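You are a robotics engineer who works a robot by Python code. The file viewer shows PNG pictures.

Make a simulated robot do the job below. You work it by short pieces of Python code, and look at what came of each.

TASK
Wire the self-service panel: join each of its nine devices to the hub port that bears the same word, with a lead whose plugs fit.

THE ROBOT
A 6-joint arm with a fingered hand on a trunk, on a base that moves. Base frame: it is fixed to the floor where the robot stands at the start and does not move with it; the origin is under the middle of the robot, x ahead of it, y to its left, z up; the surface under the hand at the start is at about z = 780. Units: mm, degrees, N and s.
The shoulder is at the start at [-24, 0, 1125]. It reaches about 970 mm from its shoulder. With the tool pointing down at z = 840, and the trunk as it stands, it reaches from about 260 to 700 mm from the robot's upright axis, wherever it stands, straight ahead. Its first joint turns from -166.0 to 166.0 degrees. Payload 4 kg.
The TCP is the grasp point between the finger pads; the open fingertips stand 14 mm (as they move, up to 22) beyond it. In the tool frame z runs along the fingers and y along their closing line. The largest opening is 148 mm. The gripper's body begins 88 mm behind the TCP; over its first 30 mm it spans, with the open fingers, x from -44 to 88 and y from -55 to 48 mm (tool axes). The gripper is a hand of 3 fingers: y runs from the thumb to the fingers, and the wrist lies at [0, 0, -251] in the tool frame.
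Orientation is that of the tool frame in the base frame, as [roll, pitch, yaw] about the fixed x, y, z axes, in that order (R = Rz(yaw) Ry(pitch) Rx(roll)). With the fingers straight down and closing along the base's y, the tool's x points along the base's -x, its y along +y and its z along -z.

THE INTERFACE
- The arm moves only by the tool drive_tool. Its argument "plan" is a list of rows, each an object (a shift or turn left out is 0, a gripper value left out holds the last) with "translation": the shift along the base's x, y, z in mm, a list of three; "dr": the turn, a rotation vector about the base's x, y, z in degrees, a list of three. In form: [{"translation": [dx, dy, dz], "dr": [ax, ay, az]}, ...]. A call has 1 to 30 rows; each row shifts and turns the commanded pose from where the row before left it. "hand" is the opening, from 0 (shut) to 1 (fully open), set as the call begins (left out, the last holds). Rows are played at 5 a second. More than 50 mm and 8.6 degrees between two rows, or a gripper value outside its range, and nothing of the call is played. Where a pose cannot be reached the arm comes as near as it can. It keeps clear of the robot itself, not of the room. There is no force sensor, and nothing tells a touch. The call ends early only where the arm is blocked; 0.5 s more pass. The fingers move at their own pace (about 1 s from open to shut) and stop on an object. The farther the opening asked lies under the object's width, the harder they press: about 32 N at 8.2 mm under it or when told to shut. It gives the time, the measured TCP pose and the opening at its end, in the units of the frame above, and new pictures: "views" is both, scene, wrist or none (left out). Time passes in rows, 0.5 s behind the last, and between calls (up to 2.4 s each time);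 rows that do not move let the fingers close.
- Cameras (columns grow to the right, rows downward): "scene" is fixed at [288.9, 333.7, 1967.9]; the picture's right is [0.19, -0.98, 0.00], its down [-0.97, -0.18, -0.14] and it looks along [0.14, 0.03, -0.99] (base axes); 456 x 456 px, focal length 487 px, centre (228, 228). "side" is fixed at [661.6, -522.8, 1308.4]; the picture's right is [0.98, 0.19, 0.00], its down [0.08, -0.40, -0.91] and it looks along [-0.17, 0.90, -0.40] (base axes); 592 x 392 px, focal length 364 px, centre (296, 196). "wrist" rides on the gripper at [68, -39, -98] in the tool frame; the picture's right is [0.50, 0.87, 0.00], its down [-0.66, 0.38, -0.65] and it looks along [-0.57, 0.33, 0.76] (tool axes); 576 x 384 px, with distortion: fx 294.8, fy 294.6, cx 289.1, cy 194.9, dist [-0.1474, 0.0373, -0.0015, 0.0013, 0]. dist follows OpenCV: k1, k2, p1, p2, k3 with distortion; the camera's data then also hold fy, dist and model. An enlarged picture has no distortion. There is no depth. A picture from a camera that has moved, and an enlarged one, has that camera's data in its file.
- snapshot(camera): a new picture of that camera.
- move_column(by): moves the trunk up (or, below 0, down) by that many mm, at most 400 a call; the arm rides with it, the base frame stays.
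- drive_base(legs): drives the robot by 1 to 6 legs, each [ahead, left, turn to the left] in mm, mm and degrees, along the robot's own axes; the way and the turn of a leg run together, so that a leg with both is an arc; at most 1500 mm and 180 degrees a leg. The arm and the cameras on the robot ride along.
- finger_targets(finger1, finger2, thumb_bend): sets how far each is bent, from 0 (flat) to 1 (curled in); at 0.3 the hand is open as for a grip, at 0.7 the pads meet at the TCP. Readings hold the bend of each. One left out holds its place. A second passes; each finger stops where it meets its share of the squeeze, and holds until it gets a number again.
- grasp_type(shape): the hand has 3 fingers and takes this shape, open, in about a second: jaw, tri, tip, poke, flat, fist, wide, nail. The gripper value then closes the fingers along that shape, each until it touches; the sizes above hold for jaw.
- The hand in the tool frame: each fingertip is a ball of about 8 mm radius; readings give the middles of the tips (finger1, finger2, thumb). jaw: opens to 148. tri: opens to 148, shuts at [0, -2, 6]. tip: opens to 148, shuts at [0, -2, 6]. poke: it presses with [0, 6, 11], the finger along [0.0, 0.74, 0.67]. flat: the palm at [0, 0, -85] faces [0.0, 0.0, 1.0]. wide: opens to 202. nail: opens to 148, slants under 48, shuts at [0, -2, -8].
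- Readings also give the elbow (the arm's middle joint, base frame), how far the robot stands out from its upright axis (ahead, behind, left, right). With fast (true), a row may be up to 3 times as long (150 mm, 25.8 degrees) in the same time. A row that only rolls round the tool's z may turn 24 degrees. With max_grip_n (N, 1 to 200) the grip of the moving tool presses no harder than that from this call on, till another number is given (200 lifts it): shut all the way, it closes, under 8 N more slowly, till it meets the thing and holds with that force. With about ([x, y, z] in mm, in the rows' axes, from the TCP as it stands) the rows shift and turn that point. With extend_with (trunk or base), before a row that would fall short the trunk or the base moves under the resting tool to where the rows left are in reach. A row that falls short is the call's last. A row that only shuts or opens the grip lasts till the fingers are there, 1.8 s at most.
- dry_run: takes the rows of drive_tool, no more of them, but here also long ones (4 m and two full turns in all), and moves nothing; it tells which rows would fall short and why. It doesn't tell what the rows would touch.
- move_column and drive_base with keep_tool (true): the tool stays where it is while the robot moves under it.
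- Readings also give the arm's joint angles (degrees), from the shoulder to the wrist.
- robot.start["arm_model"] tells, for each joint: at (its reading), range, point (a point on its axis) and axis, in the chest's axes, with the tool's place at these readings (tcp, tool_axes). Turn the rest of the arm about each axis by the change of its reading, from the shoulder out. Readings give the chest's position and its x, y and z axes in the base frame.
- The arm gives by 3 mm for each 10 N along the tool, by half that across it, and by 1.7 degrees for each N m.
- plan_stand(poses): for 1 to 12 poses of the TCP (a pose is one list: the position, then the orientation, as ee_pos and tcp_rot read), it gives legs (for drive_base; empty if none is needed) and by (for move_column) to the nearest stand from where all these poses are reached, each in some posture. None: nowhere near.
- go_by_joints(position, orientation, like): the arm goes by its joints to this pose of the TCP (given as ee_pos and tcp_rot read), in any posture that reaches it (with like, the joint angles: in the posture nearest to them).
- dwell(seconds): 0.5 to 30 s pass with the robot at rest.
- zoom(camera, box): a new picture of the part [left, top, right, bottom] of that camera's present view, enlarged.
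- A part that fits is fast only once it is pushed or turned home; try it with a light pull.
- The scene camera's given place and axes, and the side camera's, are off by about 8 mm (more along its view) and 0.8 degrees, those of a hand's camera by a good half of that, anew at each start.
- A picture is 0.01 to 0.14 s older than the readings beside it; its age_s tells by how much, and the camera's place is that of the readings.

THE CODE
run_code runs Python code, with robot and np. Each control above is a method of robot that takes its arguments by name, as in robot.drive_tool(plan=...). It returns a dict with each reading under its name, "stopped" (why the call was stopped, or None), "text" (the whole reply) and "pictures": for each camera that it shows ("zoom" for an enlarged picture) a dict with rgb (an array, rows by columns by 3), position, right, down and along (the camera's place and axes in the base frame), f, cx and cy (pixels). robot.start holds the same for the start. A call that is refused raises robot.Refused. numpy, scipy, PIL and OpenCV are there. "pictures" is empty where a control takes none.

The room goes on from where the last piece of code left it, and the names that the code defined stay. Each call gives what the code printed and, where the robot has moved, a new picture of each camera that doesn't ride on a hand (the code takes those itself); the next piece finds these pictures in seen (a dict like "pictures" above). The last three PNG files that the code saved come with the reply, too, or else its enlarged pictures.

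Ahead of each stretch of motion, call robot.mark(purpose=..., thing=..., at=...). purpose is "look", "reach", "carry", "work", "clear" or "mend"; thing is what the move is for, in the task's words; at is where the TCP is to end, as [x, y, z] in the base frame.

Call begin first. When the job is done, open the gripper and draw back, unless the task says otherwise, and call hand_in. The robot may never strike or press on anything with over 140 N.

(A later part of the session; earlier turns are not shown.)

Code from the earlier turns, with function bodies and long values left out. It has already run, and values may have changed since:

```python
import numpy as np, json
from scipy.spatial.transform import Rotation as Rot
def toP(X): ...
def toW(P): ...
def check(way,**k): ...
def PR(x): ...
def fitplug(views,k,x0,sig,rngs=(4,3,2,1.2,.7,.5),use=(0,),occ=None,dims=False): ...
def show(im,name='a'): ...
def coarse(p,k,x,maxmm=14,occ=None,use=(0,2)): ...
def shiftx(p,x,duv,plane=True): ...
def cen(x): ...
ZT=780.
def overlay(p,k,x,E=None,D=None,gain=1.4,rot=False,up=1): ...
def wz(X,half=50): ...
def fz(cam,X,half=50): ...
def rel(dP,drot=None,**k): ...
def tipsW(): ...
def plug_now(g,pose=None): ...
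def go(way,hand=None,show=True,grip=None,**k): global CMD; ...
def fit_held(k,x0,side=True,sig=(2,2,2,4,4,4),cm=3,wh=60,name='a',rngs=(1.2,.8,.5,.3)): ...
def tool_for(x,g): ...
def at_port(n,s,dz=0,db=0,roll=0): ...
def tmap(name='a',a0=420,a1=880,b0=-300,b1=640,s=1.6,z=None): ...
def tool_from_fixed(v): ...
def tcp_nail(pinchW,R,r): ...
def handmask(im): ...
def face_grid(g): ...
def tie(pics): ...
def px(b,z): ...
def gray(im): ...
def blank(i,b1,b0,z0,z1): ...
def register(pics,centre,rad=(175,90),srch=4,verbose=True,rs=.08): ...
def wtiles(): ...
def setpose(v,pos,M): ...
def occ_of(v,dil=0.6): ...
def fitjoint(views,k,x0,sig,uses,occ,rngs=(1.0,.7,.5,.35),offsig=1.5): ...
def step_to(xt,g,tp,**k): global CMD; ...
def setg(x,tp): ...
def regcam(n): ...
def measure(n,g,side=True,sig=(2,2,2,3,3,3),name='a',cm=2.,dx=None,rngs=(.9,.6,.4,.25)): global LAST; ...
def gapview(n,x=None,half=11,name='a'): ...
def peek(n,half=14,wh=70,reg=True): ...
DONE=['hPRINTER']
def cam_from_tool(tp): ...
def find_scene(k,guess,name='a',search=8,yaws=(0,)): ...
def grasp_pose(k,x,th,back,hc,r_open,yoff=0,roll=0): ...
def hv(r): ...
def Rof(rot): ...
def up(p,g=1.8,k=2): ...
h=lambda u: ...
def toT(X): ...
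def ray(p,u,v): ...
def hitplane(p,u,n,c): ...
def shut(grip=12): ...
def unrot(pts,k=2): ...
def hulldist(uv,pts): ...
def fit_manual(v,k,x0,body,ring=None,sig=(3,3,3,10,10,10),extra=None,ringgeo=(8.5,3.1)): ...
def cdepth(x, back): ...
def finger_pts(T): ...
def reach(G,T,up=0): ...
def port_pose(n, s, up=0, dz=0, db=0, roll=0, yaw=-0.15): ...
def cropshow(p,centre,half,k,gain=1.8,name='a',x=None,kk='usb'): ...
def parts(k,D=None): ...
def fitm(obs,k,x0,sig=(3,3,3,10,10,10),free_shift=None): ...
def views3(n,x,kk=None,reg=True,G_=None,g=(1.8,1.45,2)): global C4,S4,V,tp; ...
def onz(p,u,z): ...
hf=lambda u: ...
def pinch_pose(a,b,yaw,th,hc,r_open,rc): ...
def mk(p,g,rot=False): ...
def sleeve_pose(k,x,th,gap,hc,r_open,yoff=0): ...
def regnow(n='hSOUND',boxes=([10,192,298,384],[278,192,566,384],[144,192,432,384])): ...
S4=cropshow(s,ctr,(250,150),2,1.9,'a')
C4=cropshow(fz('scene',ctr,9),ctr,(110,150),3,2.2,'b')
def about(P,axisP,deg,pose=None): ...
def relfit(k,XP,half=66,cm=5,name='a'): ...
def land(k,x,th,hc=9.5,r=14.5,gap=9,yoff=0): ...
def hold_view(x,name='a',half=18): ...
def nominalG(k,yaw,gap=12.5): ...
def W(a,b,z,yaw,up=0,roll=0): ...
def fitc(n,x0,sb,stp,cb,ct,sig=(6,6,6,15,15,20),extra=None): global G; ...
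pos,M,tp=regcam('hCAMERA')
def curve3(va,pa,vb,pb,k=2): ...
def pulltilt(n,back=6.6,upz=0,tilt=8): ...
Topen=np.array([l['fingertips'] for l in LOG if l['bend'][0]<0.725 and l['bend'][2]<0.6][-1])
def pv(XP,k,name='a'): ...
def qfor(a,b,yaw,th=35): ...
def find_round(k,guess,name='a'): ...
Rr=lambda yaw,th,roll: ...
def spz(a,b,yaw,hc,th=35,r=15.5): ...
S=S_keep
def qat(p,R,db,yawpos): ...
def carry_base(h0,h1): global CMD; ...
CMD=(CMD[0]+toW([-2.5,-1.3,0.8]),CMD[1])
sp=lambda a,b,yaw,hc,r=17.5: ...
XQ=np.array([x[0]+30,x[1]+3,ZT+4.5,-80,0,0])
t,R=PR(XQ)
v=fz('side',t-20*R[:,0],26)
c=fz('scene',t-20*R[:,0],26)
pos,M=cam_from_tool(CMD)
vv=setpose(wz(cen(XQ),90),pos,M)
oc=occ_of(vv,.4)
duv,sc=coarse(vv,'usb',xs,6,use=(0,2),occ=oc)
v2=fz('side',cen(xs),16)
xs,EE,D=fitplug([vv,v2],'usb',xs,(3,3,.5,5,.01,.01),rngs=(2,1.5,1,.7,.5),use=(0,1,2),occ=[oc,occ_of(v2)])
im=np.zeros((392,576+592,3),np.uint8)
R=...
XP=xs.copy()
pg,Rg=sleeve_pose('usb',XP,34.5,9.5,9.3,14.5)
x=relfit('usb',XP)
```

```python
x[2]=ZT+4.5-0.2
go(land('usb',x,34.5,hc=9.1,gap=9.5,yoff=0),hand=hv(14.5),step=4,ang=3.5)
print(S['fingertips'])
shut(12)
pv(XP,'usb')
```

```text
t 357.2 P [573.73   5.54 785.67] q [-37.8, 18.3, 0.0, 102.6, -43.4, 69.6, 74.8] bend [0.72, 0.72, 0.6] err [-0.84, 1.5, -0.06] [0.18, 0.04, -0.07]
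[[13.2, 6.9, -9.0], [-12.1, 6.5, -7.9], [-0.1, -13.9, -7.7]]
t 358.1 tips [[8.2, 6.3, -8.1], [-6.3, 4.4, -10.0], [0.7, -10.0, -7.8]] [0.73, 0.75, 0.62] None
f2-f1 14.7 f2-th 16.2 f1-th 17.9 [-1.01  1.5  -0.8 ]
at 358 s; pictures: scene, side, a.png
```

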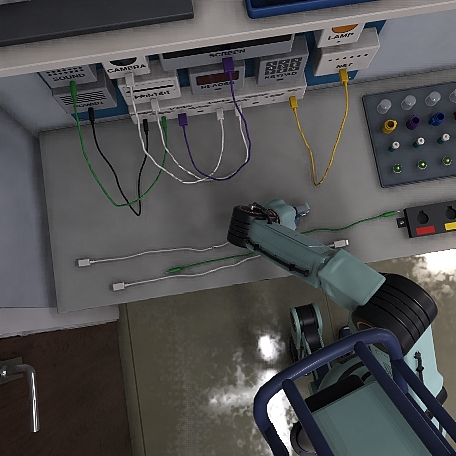

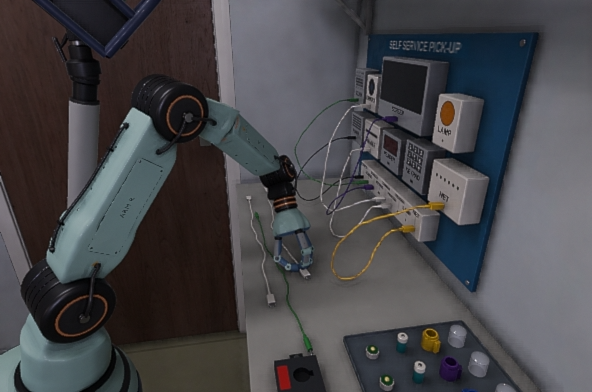

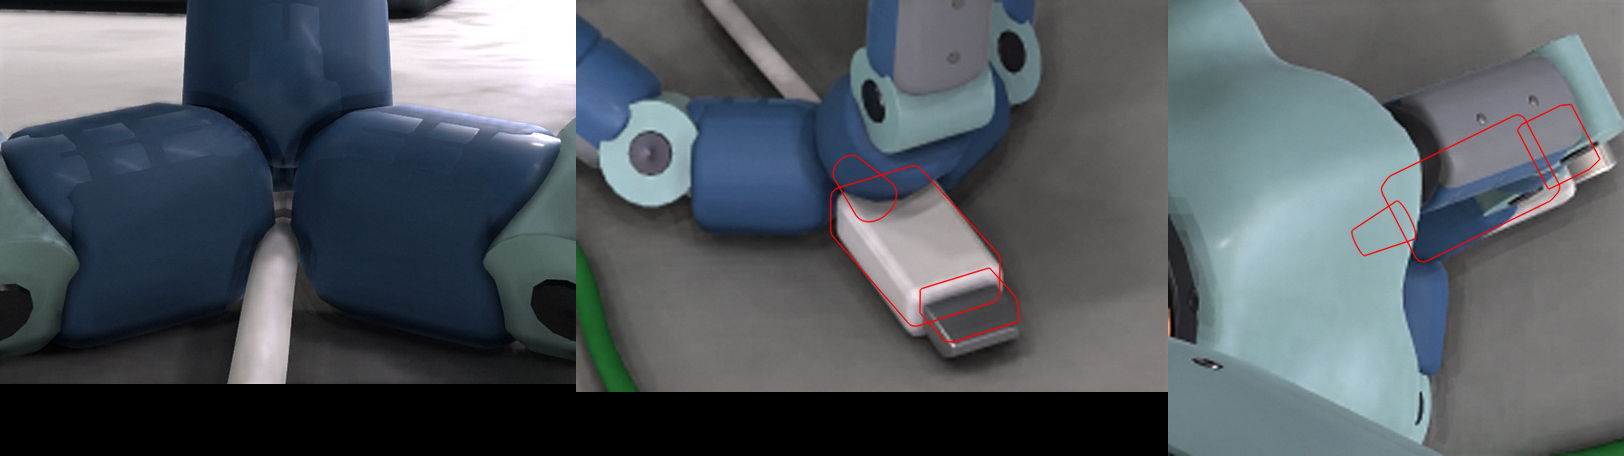

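```python
G=nominalG('usb',x[3],gap=12.2)
robot.mark(purpose='carry',thing='white lead, first plug to hub port READER',at=[float(v) for v in tool_for(port_pose('hREADER',15),G)[0]])
rel([3,0,22],step=9)
hold_view(plug_now(G,CMD));T=np.array(S['fingertips']);print(T.tolist())
way=[W(618,-15,845,-52),W(720,22,903,-10,0,2),W(790,48,897,0,0,6),tool_for(port_pose('hREADER',15,0,dz=1,roll=7),G)]
o=check(way,step=28,ang=6);np.set_printoptions(precision=1);print(o[::2],o[-1]);np.set_printoptions(precision=2)
```

```text
t 359.3 P [577.01   5.33 807.43] q [-37.9, 16.7, 0.0, 101.1, -42.7, 71.9, 72.6] bend [0.73, 0.76, 0.63] err [-0.57, 1.29, -0.31] [0.25, 0.05, 0.03]
[[8.2, 6.3, -8.1], [-4.5, 2.8, -10.2], [-0.4, -9.0, -7.9]]
[[ -38.2   15.5  102.   -43.8   71.1   70.4    0.   579.7    4.6  813.8  531.6  138.4 1020.6]
 [ -38.7   11.6  104.4  -47.4   67.3   61.7    0.   590.7    7.2  834.7  517.1  128.9 1041.5]
 [ -38.3    8.1  106.1  -50.    62.2   51.9    0.   605.6   10.5  853.7  509.   114.5 1060.7]
 [ -36.5    4.9  106.5  -50.8   56.1   40.1    0.   625.1   14.1  874.5  509.    95.1 1081.8]
 [ -33.5    3.   105.3  -48.8   49.1   25.9    0.   649.9   18.7  893.1  519.2   73.3 1100.3]
 [ -29.4    3.2  102.6  -43.1   41.3    8.7    0.   680.3   25.1  903.4  540.5   51.  1110.3]
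 [ -24.7    7.2   96.3  -31.7   34.8  -10.1    0.   724.7   36.   902.   582.1   32.9 1108.5]
 [ -22.1   14.6   86.2  -20.4   33.3  -24.2    0.   775.5   56.7  894.1  633.3   33.  1099.5]] [ -22.2   16.2   84.   -19.9   33.6  -24.4    0.   784.3   62.4  891.2  642.    37.5 1096.5]
at 359 s; pictures: scene, side, a.png
```

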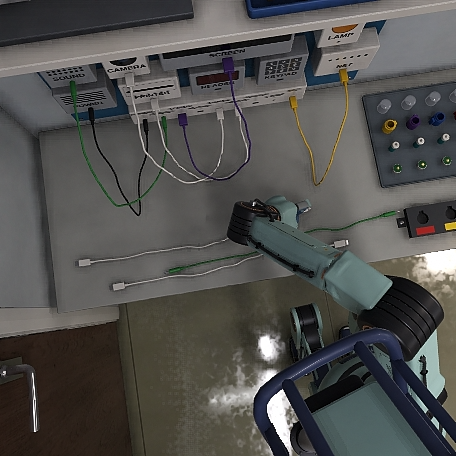

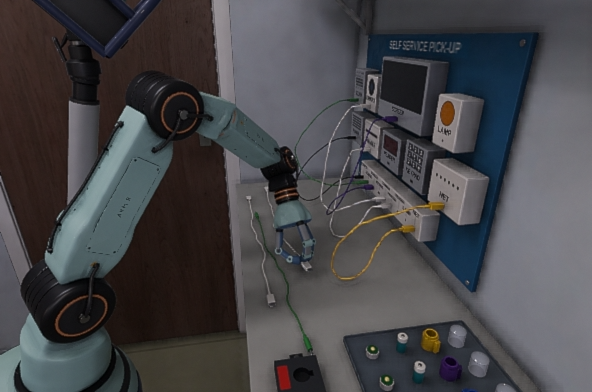

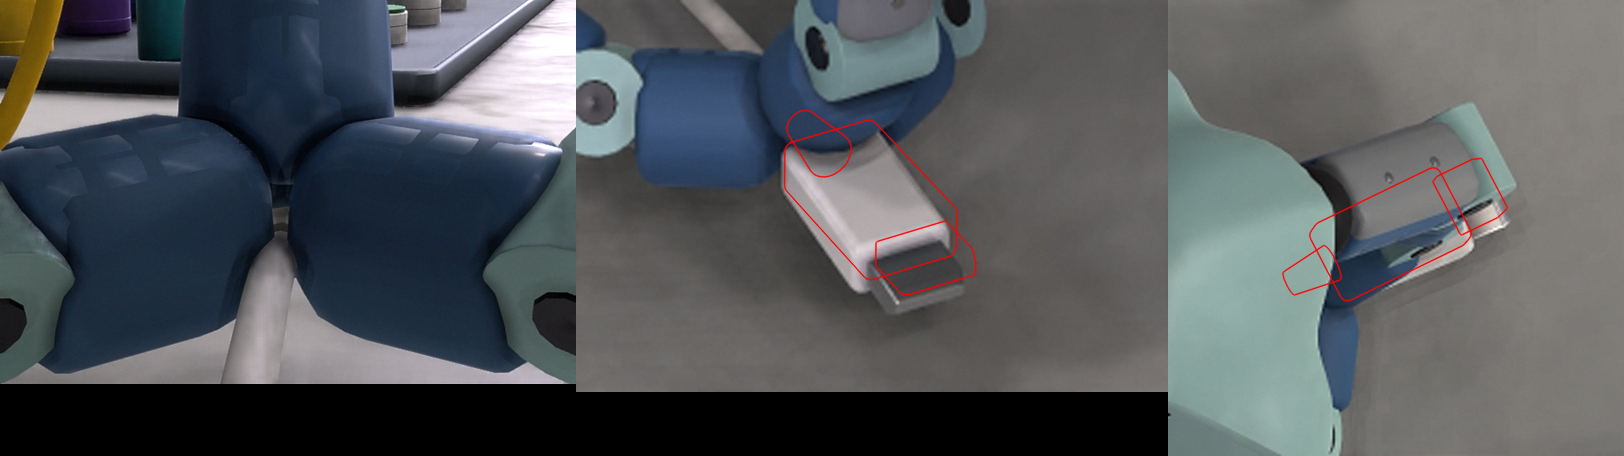

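```python
go(way,step=28,ang=6)
x=views3('hREADER',None,G_=G,g=(1.6,1.6,2));print(S['fingertips'])
```

```text
t 363.0 P [784.03  61.11 891.16] q [-22.2, 16.5, 0.0, 83.7, -19.7, 33.9, -24.5] bend [0.73, 0.76, 0.63] err [-0.22, -1.24, -0.05] [0.06, 0.37, -0.15]
register 80 shift [0.31, 0.4, -0.75] rot [-0.07, 0.02, -0.08] res 0.019 out 0
assumed [815.02  61.52 889.44  -0.27  -0.29   6.99] tip-port [-14.88  -0.89   0.15]
[[8.2, 6.3, -8.1], [-4.5, 2.8, -10.2], [-0.4, -9.0, -7.9]]
at 363 s; pictures: scene, side, b.png, a.png
```

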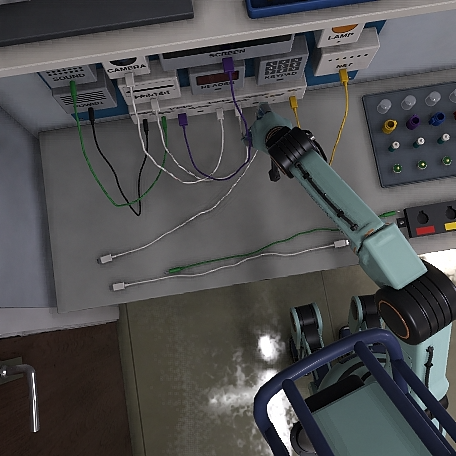

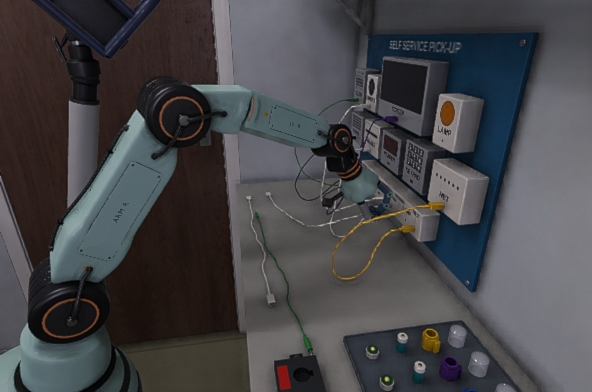

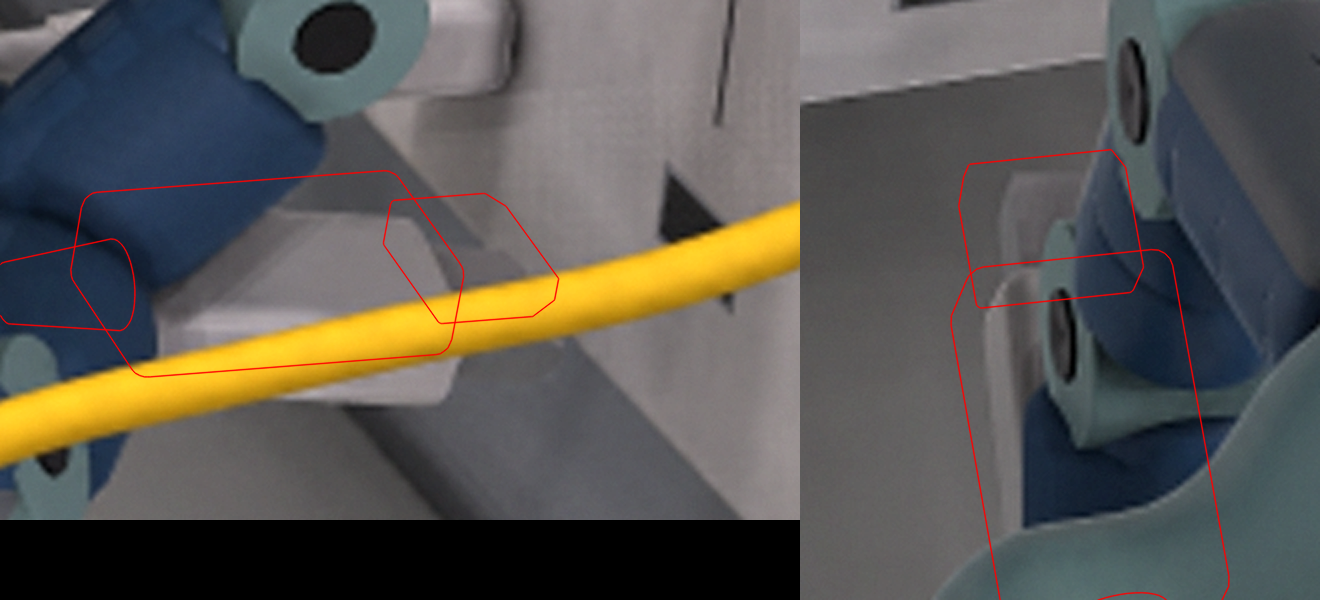

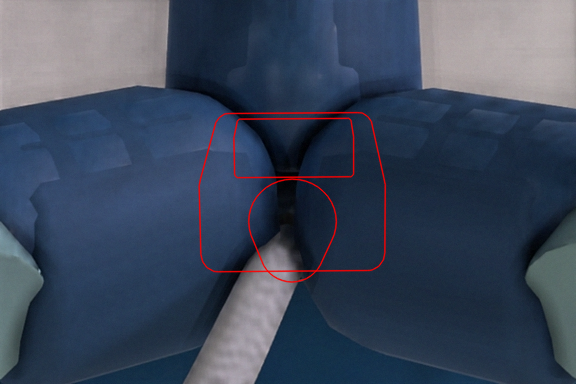

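```python
def enh(q,lo=2,hi=98):
    g=np.asarray(q['rgb']).astype(np.float32);l=g.mean(2);a,b=np.percentile(l,[lo,hi]);return np.clip((g-a)/(b-a)*255,0,255).astype(np.uint8)
def comp():
    im=np.zeros((600,1320,3),np.uint8);im[:520,:800]=enh(S4,25,85);im[:,800:]=enh(C4,15,99);show(im,'b')
comp()
```

```text
at 363 s; pictures: b.png
```

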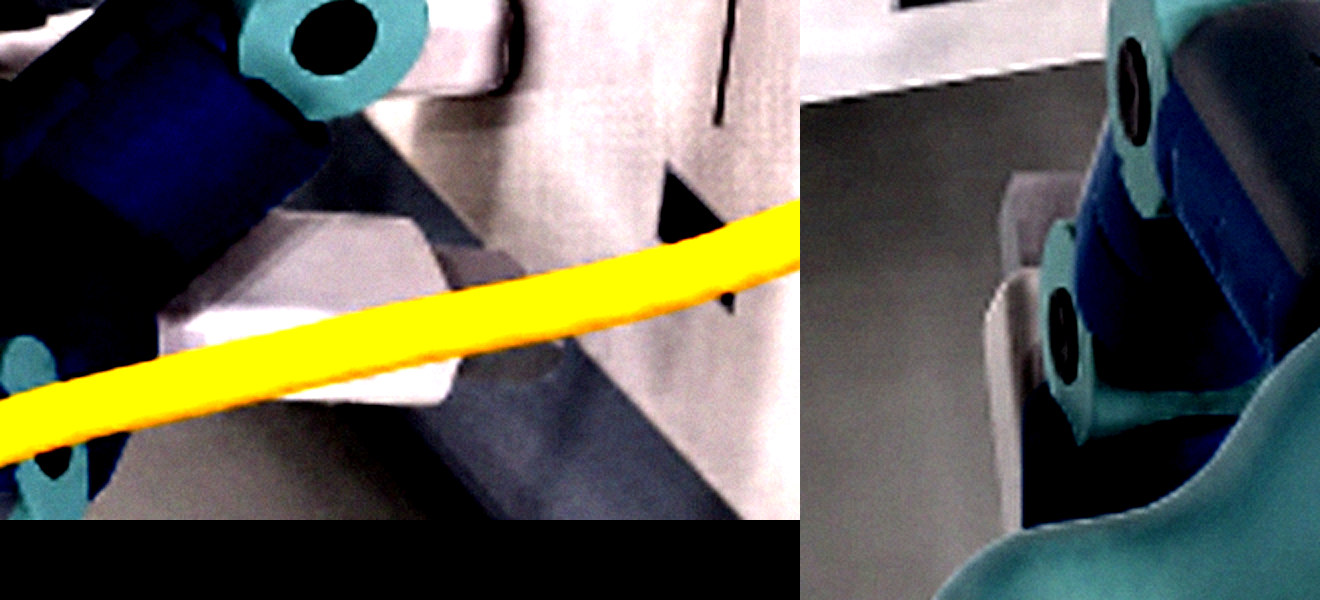

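```python
x=fitc('hREADER',x+[0,-2.5,-3,-5,-4,0],[(290,210),(345,213),(400,216),(428,243),(446,278),(457,370),(450,390),(425,405),(360,403),(300,400)],
 [(460,247),(495,250),(520,266),(480,378),(530,381),(559,362)],
 [(984,340),(990,410),(996,470),(1002,525),(991,303),(1022,267)],[(1035,172),(1070,171),(1000,215),(1003,255),(1006,190)])
im=np.zeros((600,1320,3),np.uint8);im[:520,:800]=overlay(S4,'usb',x,gain=1.7);im[:,800:]=overlay(C4,'usb',x,gain=1.9);show(im,'b')
```

```text
fit [814.93  58.7  886.23  -4.9   -5.52   9.96   0.04  -0.01  -0.01   0.05] sd [0.28 0.29 0.37 0.52 0.73 1.18] 
 res [0.2, 0.1, -0.1, -0.2, 0.1, 0.4, 0.1, -0.2, 0.1, 0.0, 0.5, 0.2, -0.7, 0.1, 0.3, -0.0, -0.3, 0.2, 0.2, 0.1, -0.1, -0.3, -0.0, 0.4, -0.1, 0.2, -0.1]
tips [[-40.0, 9.4, 4.6], [-33.3, 1.1, 12.5], [-38.4, -8.0, 5.3]] theta_eff 38.9 knuckles [-19.3 -18.8]
tip end - port [-15.05  -4.43  -3.88]
at 363 s; pictures: b.png
```

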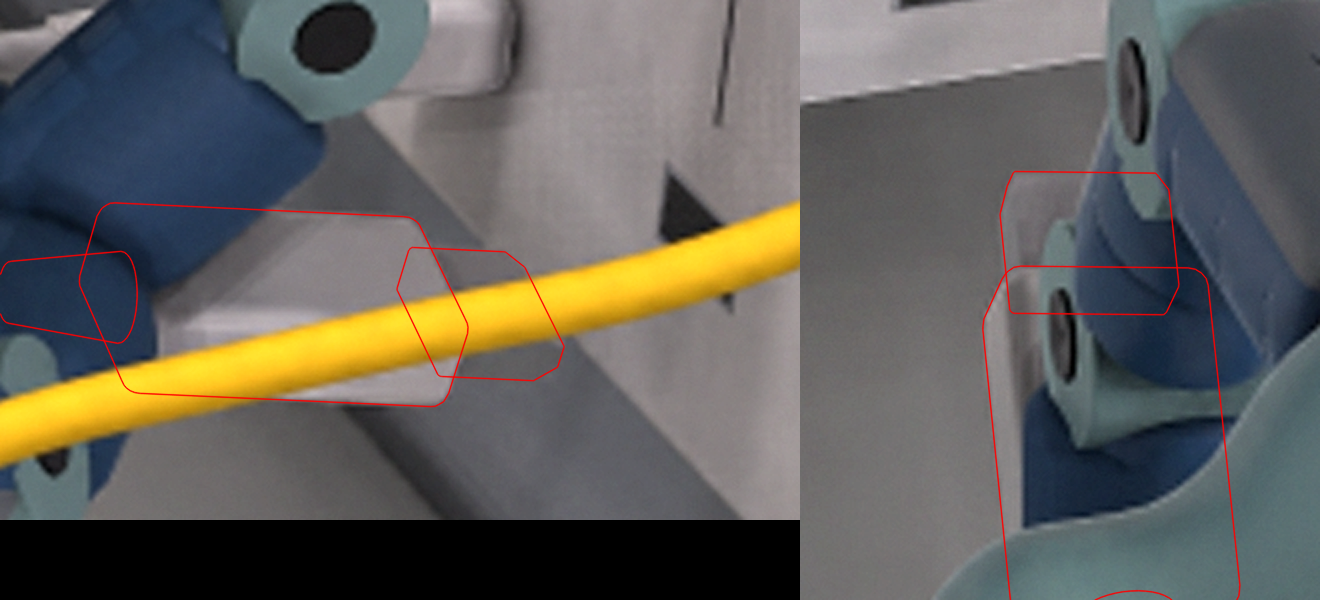

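```python
robot.mark(purpose='work',thing='white lead plug into hub port READER',at=[float(v) for v in tool_for(port_pose('hREADER',-9),G)[0]])
step_to(port_pose('hREADER',2.2,0,roll=1.0),G,tp,step=4,ang=2.5)
x=views3('hREADER',None,G_=G,g=(1.7,1.7,2));print(S['fingertips'])
```

```text
t 364.5 P [795.69  64.46 890.83] q [-24.4, 17.6, 0.0, 84.0, -34.0, 32.6, -20.9] bend [0.73, 0.76, 0.63] err [-1.06, 1.55, 0.27] [0.13, 0.06, 0.25]
register 50 shift [0.69, -0.85, -0.05] rot [-0.02, 0.01, -0.05] res 0.017 out 1
assumed [827.34  63.25 889.49   0.12  -0.04   1.09] tip-port [-2.55  0.9   0.24]
[[7.8, 6.5, -7.3], [-4.5, 2.8, -10.2], [-0.4, -9.0, -7.9]]
at 365 s; pictures: scene, side, b.png, a.png
```

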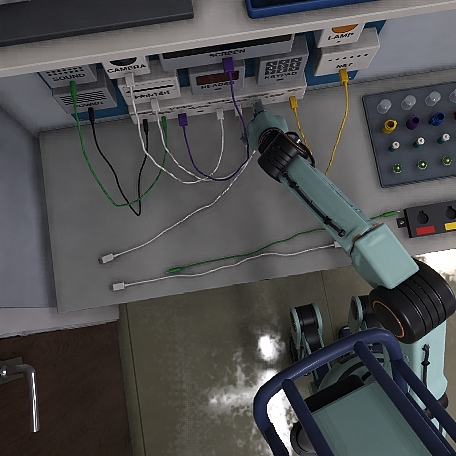

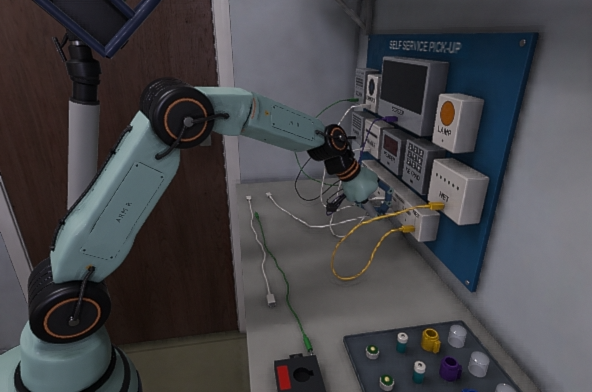

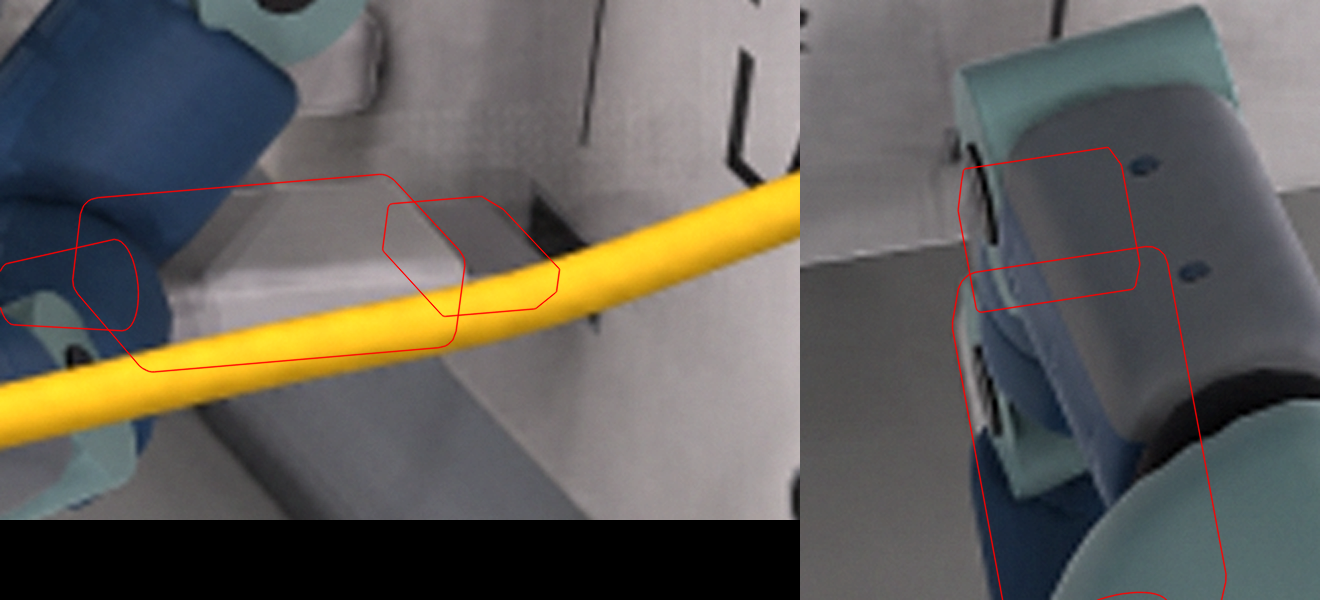

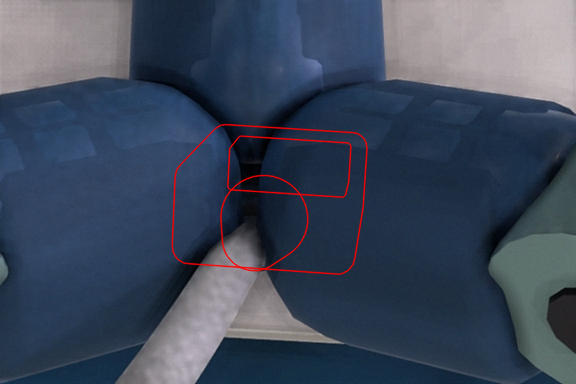

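```python
CMD=tp
R_=Rot.from_rotvec(np.radians(-0.9)*toW([1,0,0])).as_matrix()@CMD[1]
go([(CMD[0]+toW([1.3,-0.6,-0.25]),R_),(CMD[0]+toW([6.6,-0.6,-0.55]),R_)],step=2.5)
x=views3('hREADER',None,G_=G,g=(1.7,1.7,2));print(S['fingertips'])
```

```text
t 365.7 P [800.57  64.31 891.29] q [-24.3, 18.5, 0.0, 82.4, -34.5, 33.5, -21.2] bend [0.73, 0.76, 0.63] err [-2.43, 1.29, 1.02] [0.01, -0.08, -0.03]
register 53 shift [1.17, -1.58, 0.06] rot [-0.05, -0.0, -0.03] res 0.026 out 2
assumed [832.71  62.33 890.19   0.1    0.09   0.18] tip-port [ 2.81 -0.02  0.97]
[[7.8, 6.5, -7.3], [-4.5, 2.8, -10.2], [-0.4, -9.0, -7.9]]
at 366 s; pictures: scene, side, b.png, a.png
```

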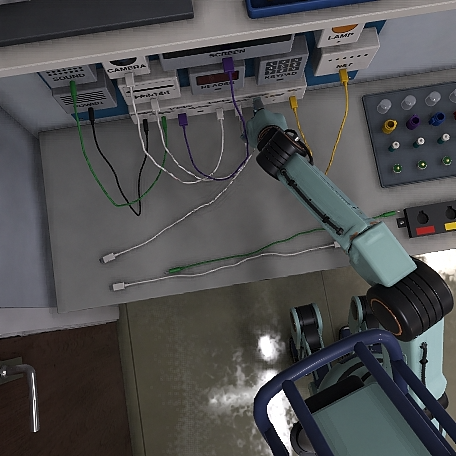

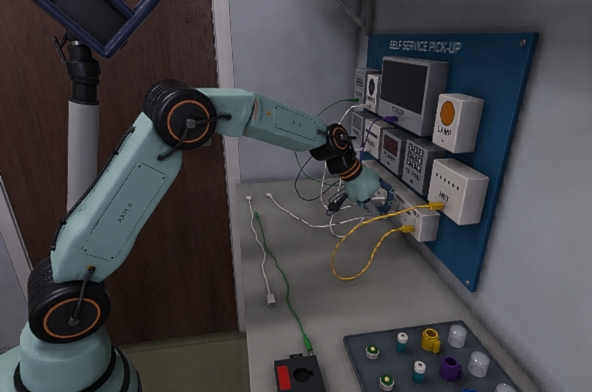

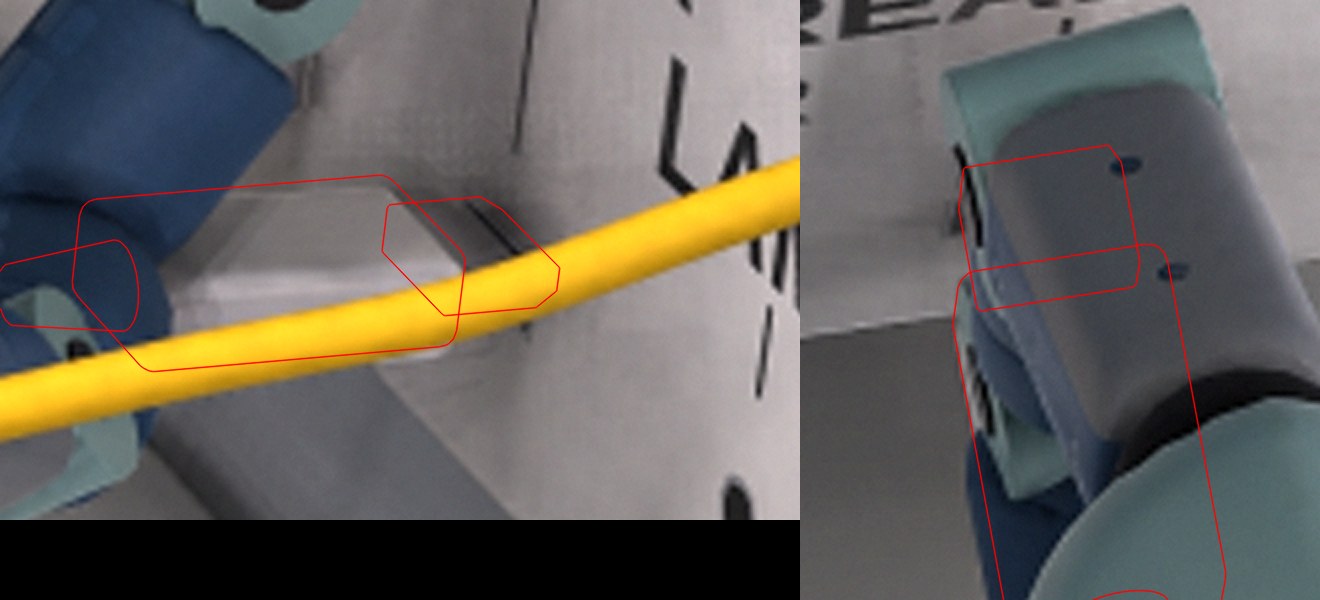

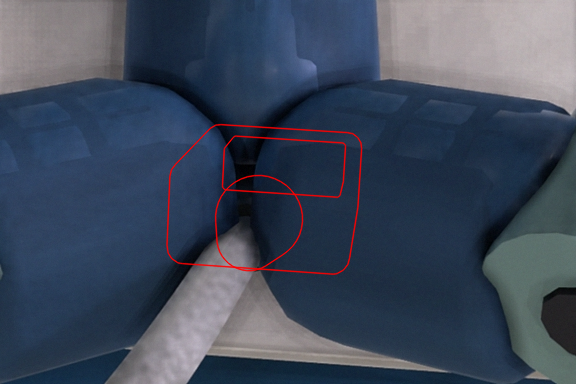

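```python
rel([11.0,0.0,-2.0],step=3.5)
x=views3('hREADER',port_pose('hREADER',-9),g=(1.7,1.7,2))
print(toP(tp[0]),toP(tp[0]-CMD[0]),plug_now(G,tp),S['fingertips'])
```

```text
t 367.0 P [809.    64.73 889.88] q [-24.0, 19.9, 0.0, 80.4, -33.5, 33.9, -22.5] bend [0.73, 0.76, 0.63] err [-5.0, 1.71, 1.6] [0.13, -0.11, 0.04]
register 55 shift [0.32, -1.61, -0.33] rot [-0.05, -0.08, -0.12] res 0.022 out 0
assumed [838.9   62.39 889.24  -0.15   0.     0.  ] tip-port [ 9. -0.  0.]
[809.36  62.96 889.66] [-4.63 -0.07  1.38] [840.31  62.56 888.42   0.1    0.14   0.19] [[7.8, 6.5, -7.3], [-4.5, 2.8, -10.2], [-0.4, -9.0, -7.9]]
at 367 s; pictures: scene, side, b.png, a.png
```

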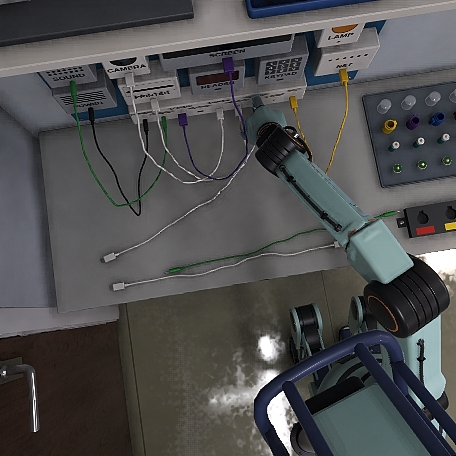

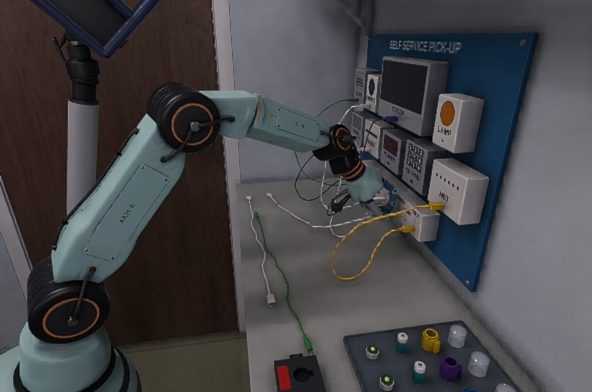

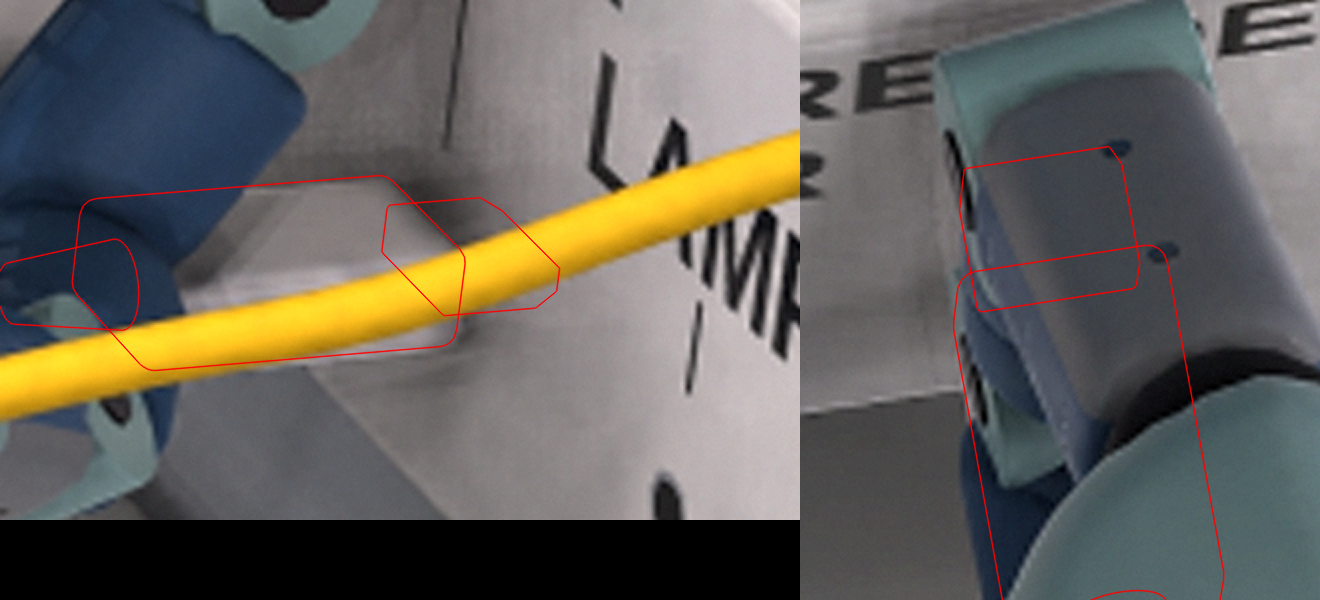

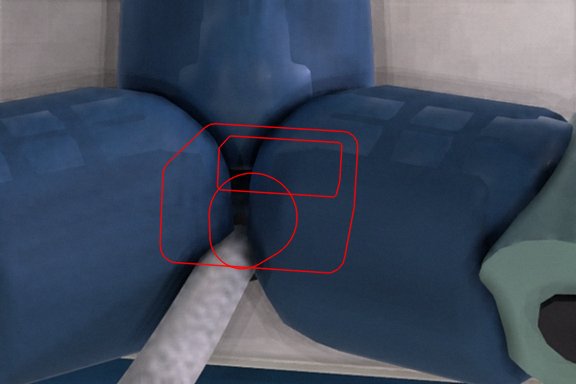

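```python
t_=pulltilt('hREADER',6.6,1.9,tilt=4)
print(toP(t_[0]),S['fingertips'])
tmap('a')
```

```text
register 34 shift [1.66, -2.16, 0.08] rot [0.01, -0.06, -0.1] res 0.031 out 0
tcp-cmd [ 1.   -0.56  0.21]
[808.53  62.47 890.77] [[7.8, 6.5, -7.3], [-4.5, 2.8, -10.2], [-0.3, -9.4, -7.1]]
at 368 s; pictures: scene, side, b.png, a.png
```

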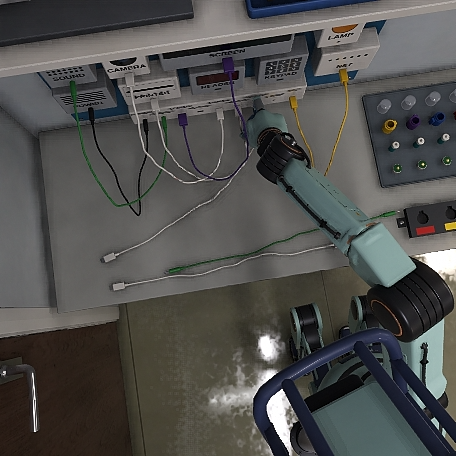

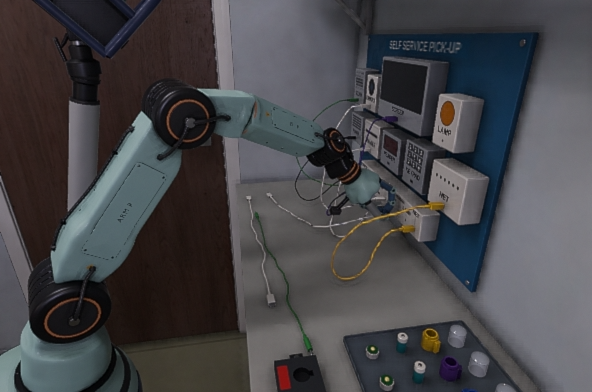

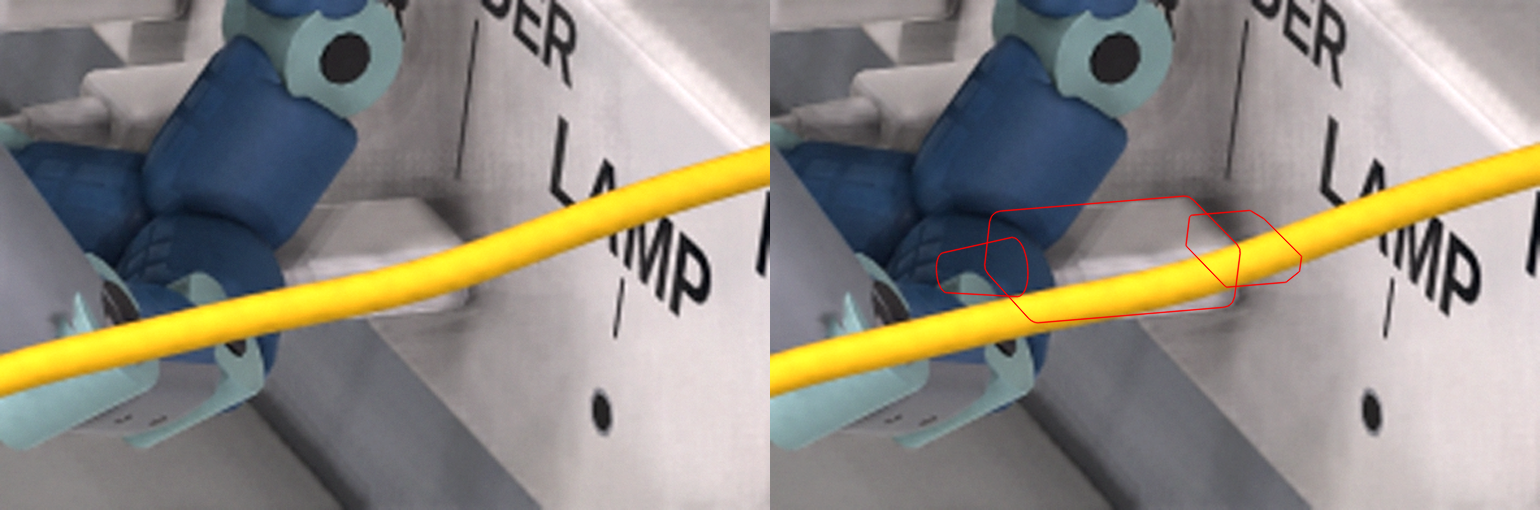

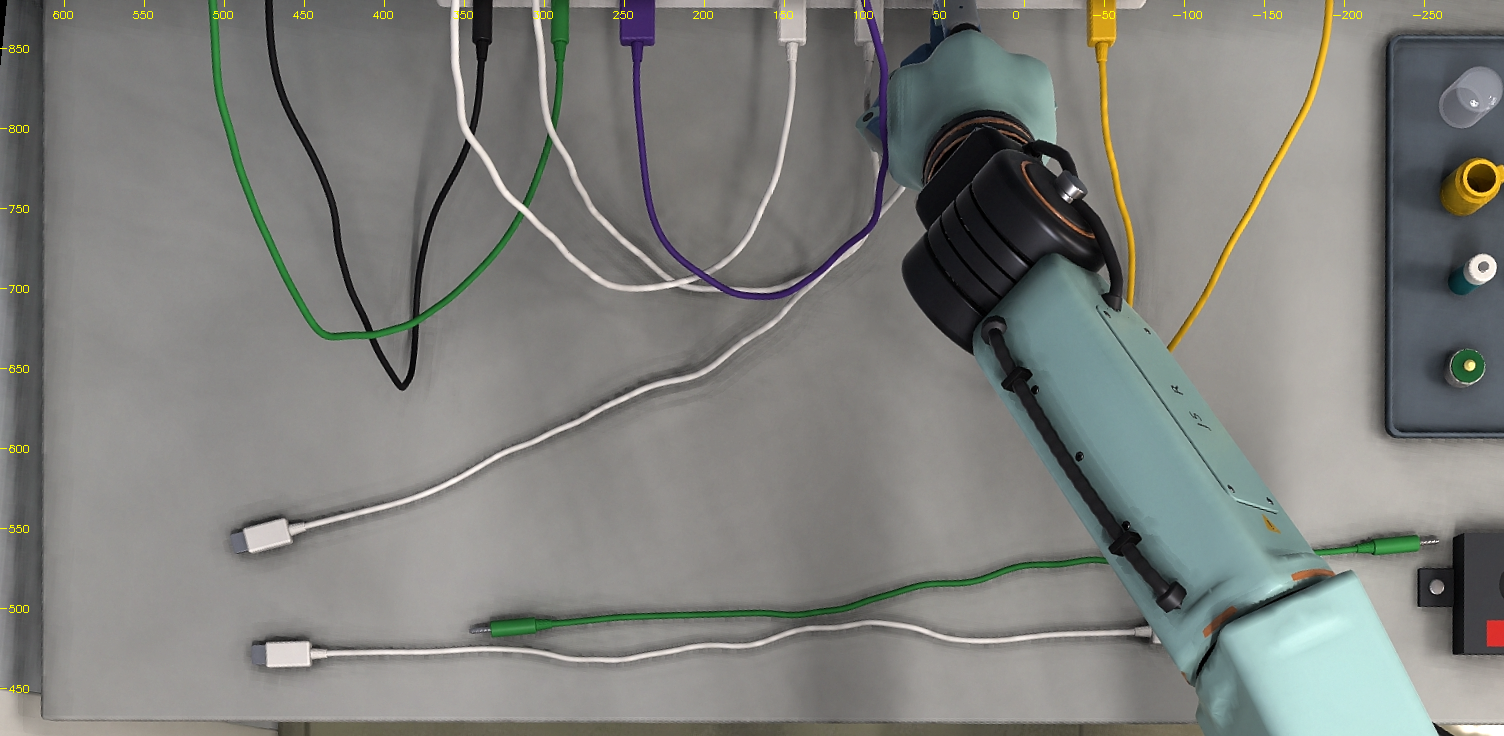

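```python
CMD=t_;DONE.append('hREADER')
XP,im=find_scene('usb',(542,486,103),name='b',search=6,yaws=(-4,0,4))
pg,Rg=sleeve_pose('usb',XP,34.5,19,9.5,14.5);pre=pg+toW([0,0,18])
p1=(CMD[0]+toW([-24,-2,16]),CMD[1])
way=[p1,(toW([700,36,925]),Rr(6,41,0)),(toW([600,70,920]),Rr(22,37,0)),(toW([566,260,880]),Rr(66,35,0)),(toW([556,410,828]),Rr(98,34.5,0)),(pre,Rg)]
o=check(way,step=42,ang=7.5);np.set_printoptions(precision=1);print(o[::2],o[-1]);np.set_printoptions(precision=2);print(toP(pre))
if o[:,6].max()<1 and abs(o[:,2:6]).max()<170 and abs(o[:,4]).min()>8 and abs(np.diff(o[:,3])).max()<30:
    robot.mark(purpose='clear',thing='white lead plug in hub port READER',at=[float(v) for v in p1[0]])
    go([p1],hand=hv(14.5),step=14)
    robot.mark(purpose='reach',thing='white lead for READER, second plug',at=[float(v) for v in pg])
    go(way[1:],step=42,ang=7.5)
    x=relfit('usb',XP)
```

```text
scene [541.73 485.66 783.77 104.49  -0.     0.  ] 0.43
[[ -25.5   14.8   88.4  -43.8   30.1  -12.1    0.   789.9   61.2  904.3  619.1   58.3 1088.2]
 [ -25.2    1.8  103.7  -39.9   27.1  -13.4    0.   712.1   34.9  924.4  547.2   19.9 1113.1]
 [ -29.4   -7.2  114.8  -31.6   25.2  -25.6    0.   630.1   59.1  922.5  480.4   15.5 1119.2]
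 [ -31.6  -10.9  119.8  -15.9   23.2  -49.1    0.   580.5   87.9  915.8  450.6   13.2 1117.2]
 [ -35.3   -5.8  116.2   -1.3   23.   -72.     0.   568.2  150.8  903.7  463.1   47.5 1106.8]
 [ -39.1    3.5  107.2   10.9   26.2  -92.2    0.   567.9  228.3  887.7  493.9  103.6 1092.6]
 [ -42.    12.9   96.9   19.5   32.3 -109.5    0.   562.8  297.2  869.6  523.5  159.2 1075.5]
 [ -44.5   24.2   82.8   23.5   41.  -122.3    0.   559.3  366.5  846.2  556.3  223.8 1052.7]
 [ -47.3   38.    64.3   24.1   51.3 -130.     0.   552.7  436.8  813.2  582.9  297.8 1020.1]] [ -47.9   41.1   60.    23.9   53.3 -130.9    0.   550.7  451.   804.3  586.3  313.4 1011.1]
[550.69 451.01 804.28]
t 368.9 P [782.93  62.25 906.62] q [-25.8, 13.8, 0.0, 89.4, -44.4, 30.2, -11.3] bend [0.72, 0.72, 0.6] err [-1.6, 1.78, -0.15] [0.1, -0.0, 0.04]
t 372.9 P [549.48 451.86 804.9 ] q [-48.0, 41.4, 0.0, 59.4, 23.7, 53.7, -130.5] bend [0.72, 0.72, 0.6] err [-1.21, 0.85, 0.62] [-0.13, 0.24, -0.07]
plug in the command frame [543.38 483.56 784.29 105.06  -0.51  -0.11] minus scene [ 1.65 -2.1   0.52  0.57] 50
at 373 s; pictures: scene, side, b.png, a.png
```

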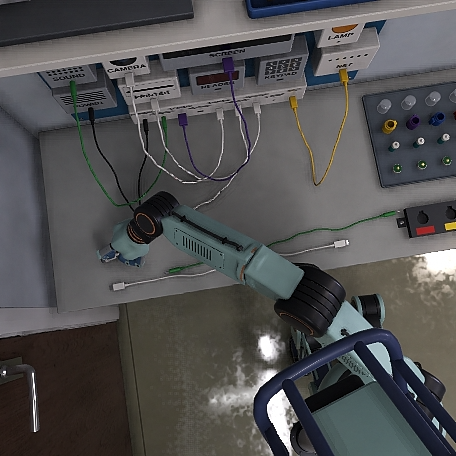

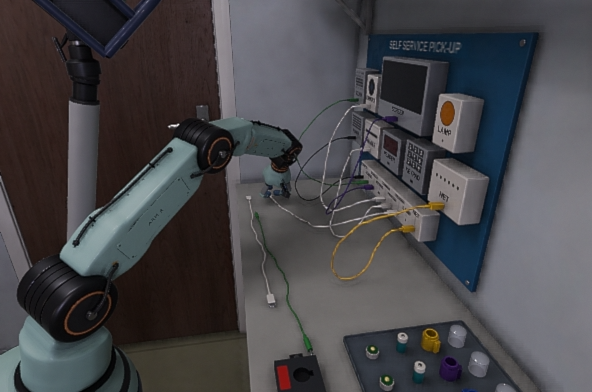

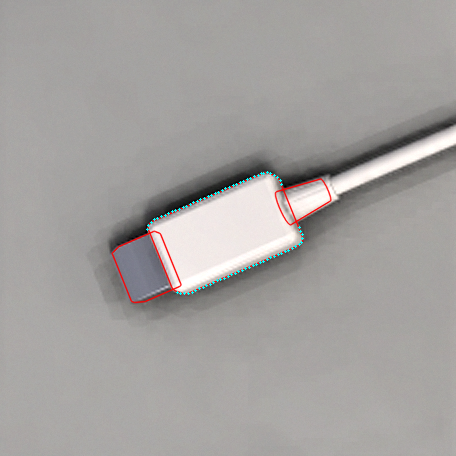

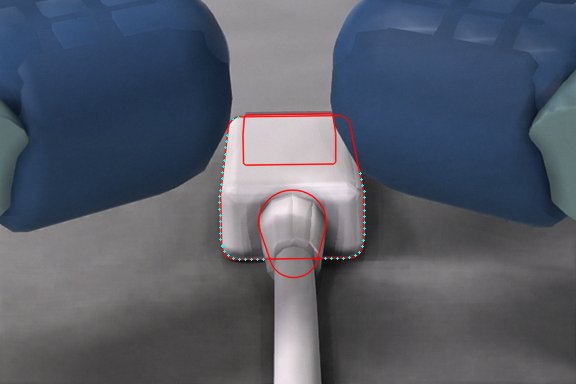

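```python
go(land('usb',x,34.5,hc=8.9,gap=9.2,yoff=0),step=6,ang=3.5)
shut(12)
pv(XP,'usb')
```

```text
t 374.1 P [548.71 459.3  785.58] q [-48.0, 43.4, 0.0, 58.7, 24.3, 52.7, -131.5] bend [0.72, 0.72, 0.6] err [-1.43, 0.84, -0.46] [-0.08, 0.17, -0.18]
t 374.8 tips [[10.3, 5.4, -6.4], [-7.0, 4.3, -7.4], [0.2, -11.1, -8.4]] [0.73, 0.74, 0.62] None
f2-f1 17.4 f2-th 17.0 f1-th 19.4 [-1.42  0.87 -0.29]
at 375 s; pictures: scene, side, a.png
```

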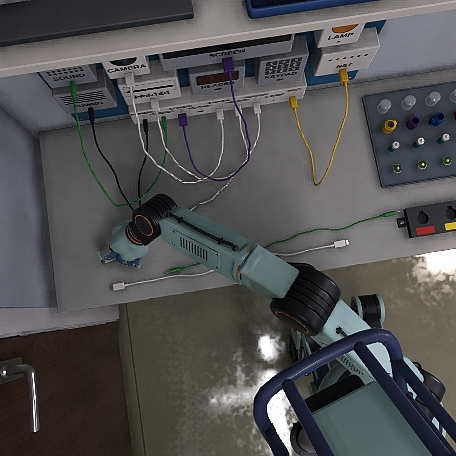

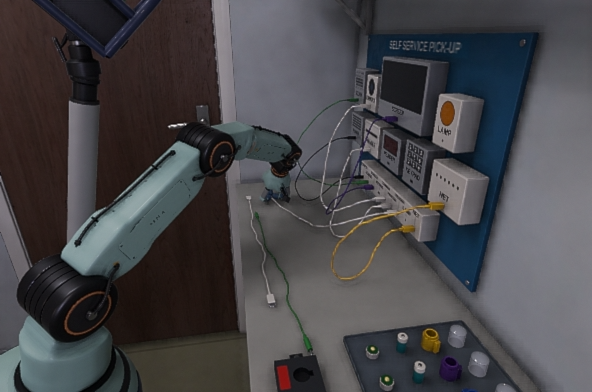

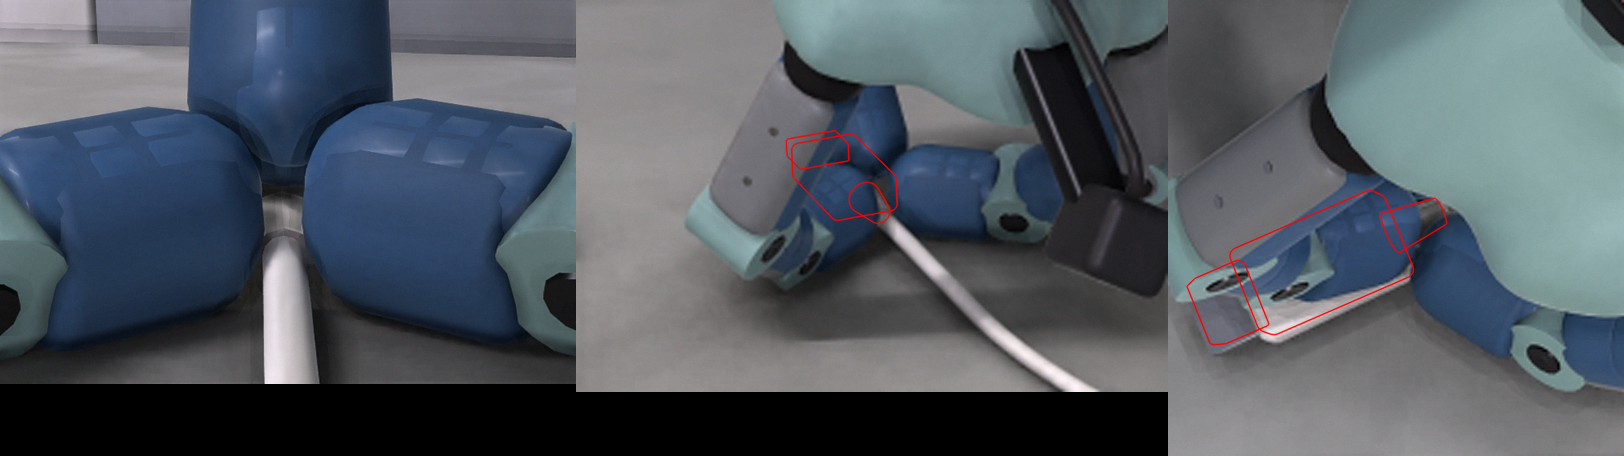

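```python
pv(XP,'usb')
```

```text
f2-f1 17.4 f2-th 17.0 f1-th 19.4 [-1.42  0.87 -0.29]
at 375 s; pictures: a.png
```

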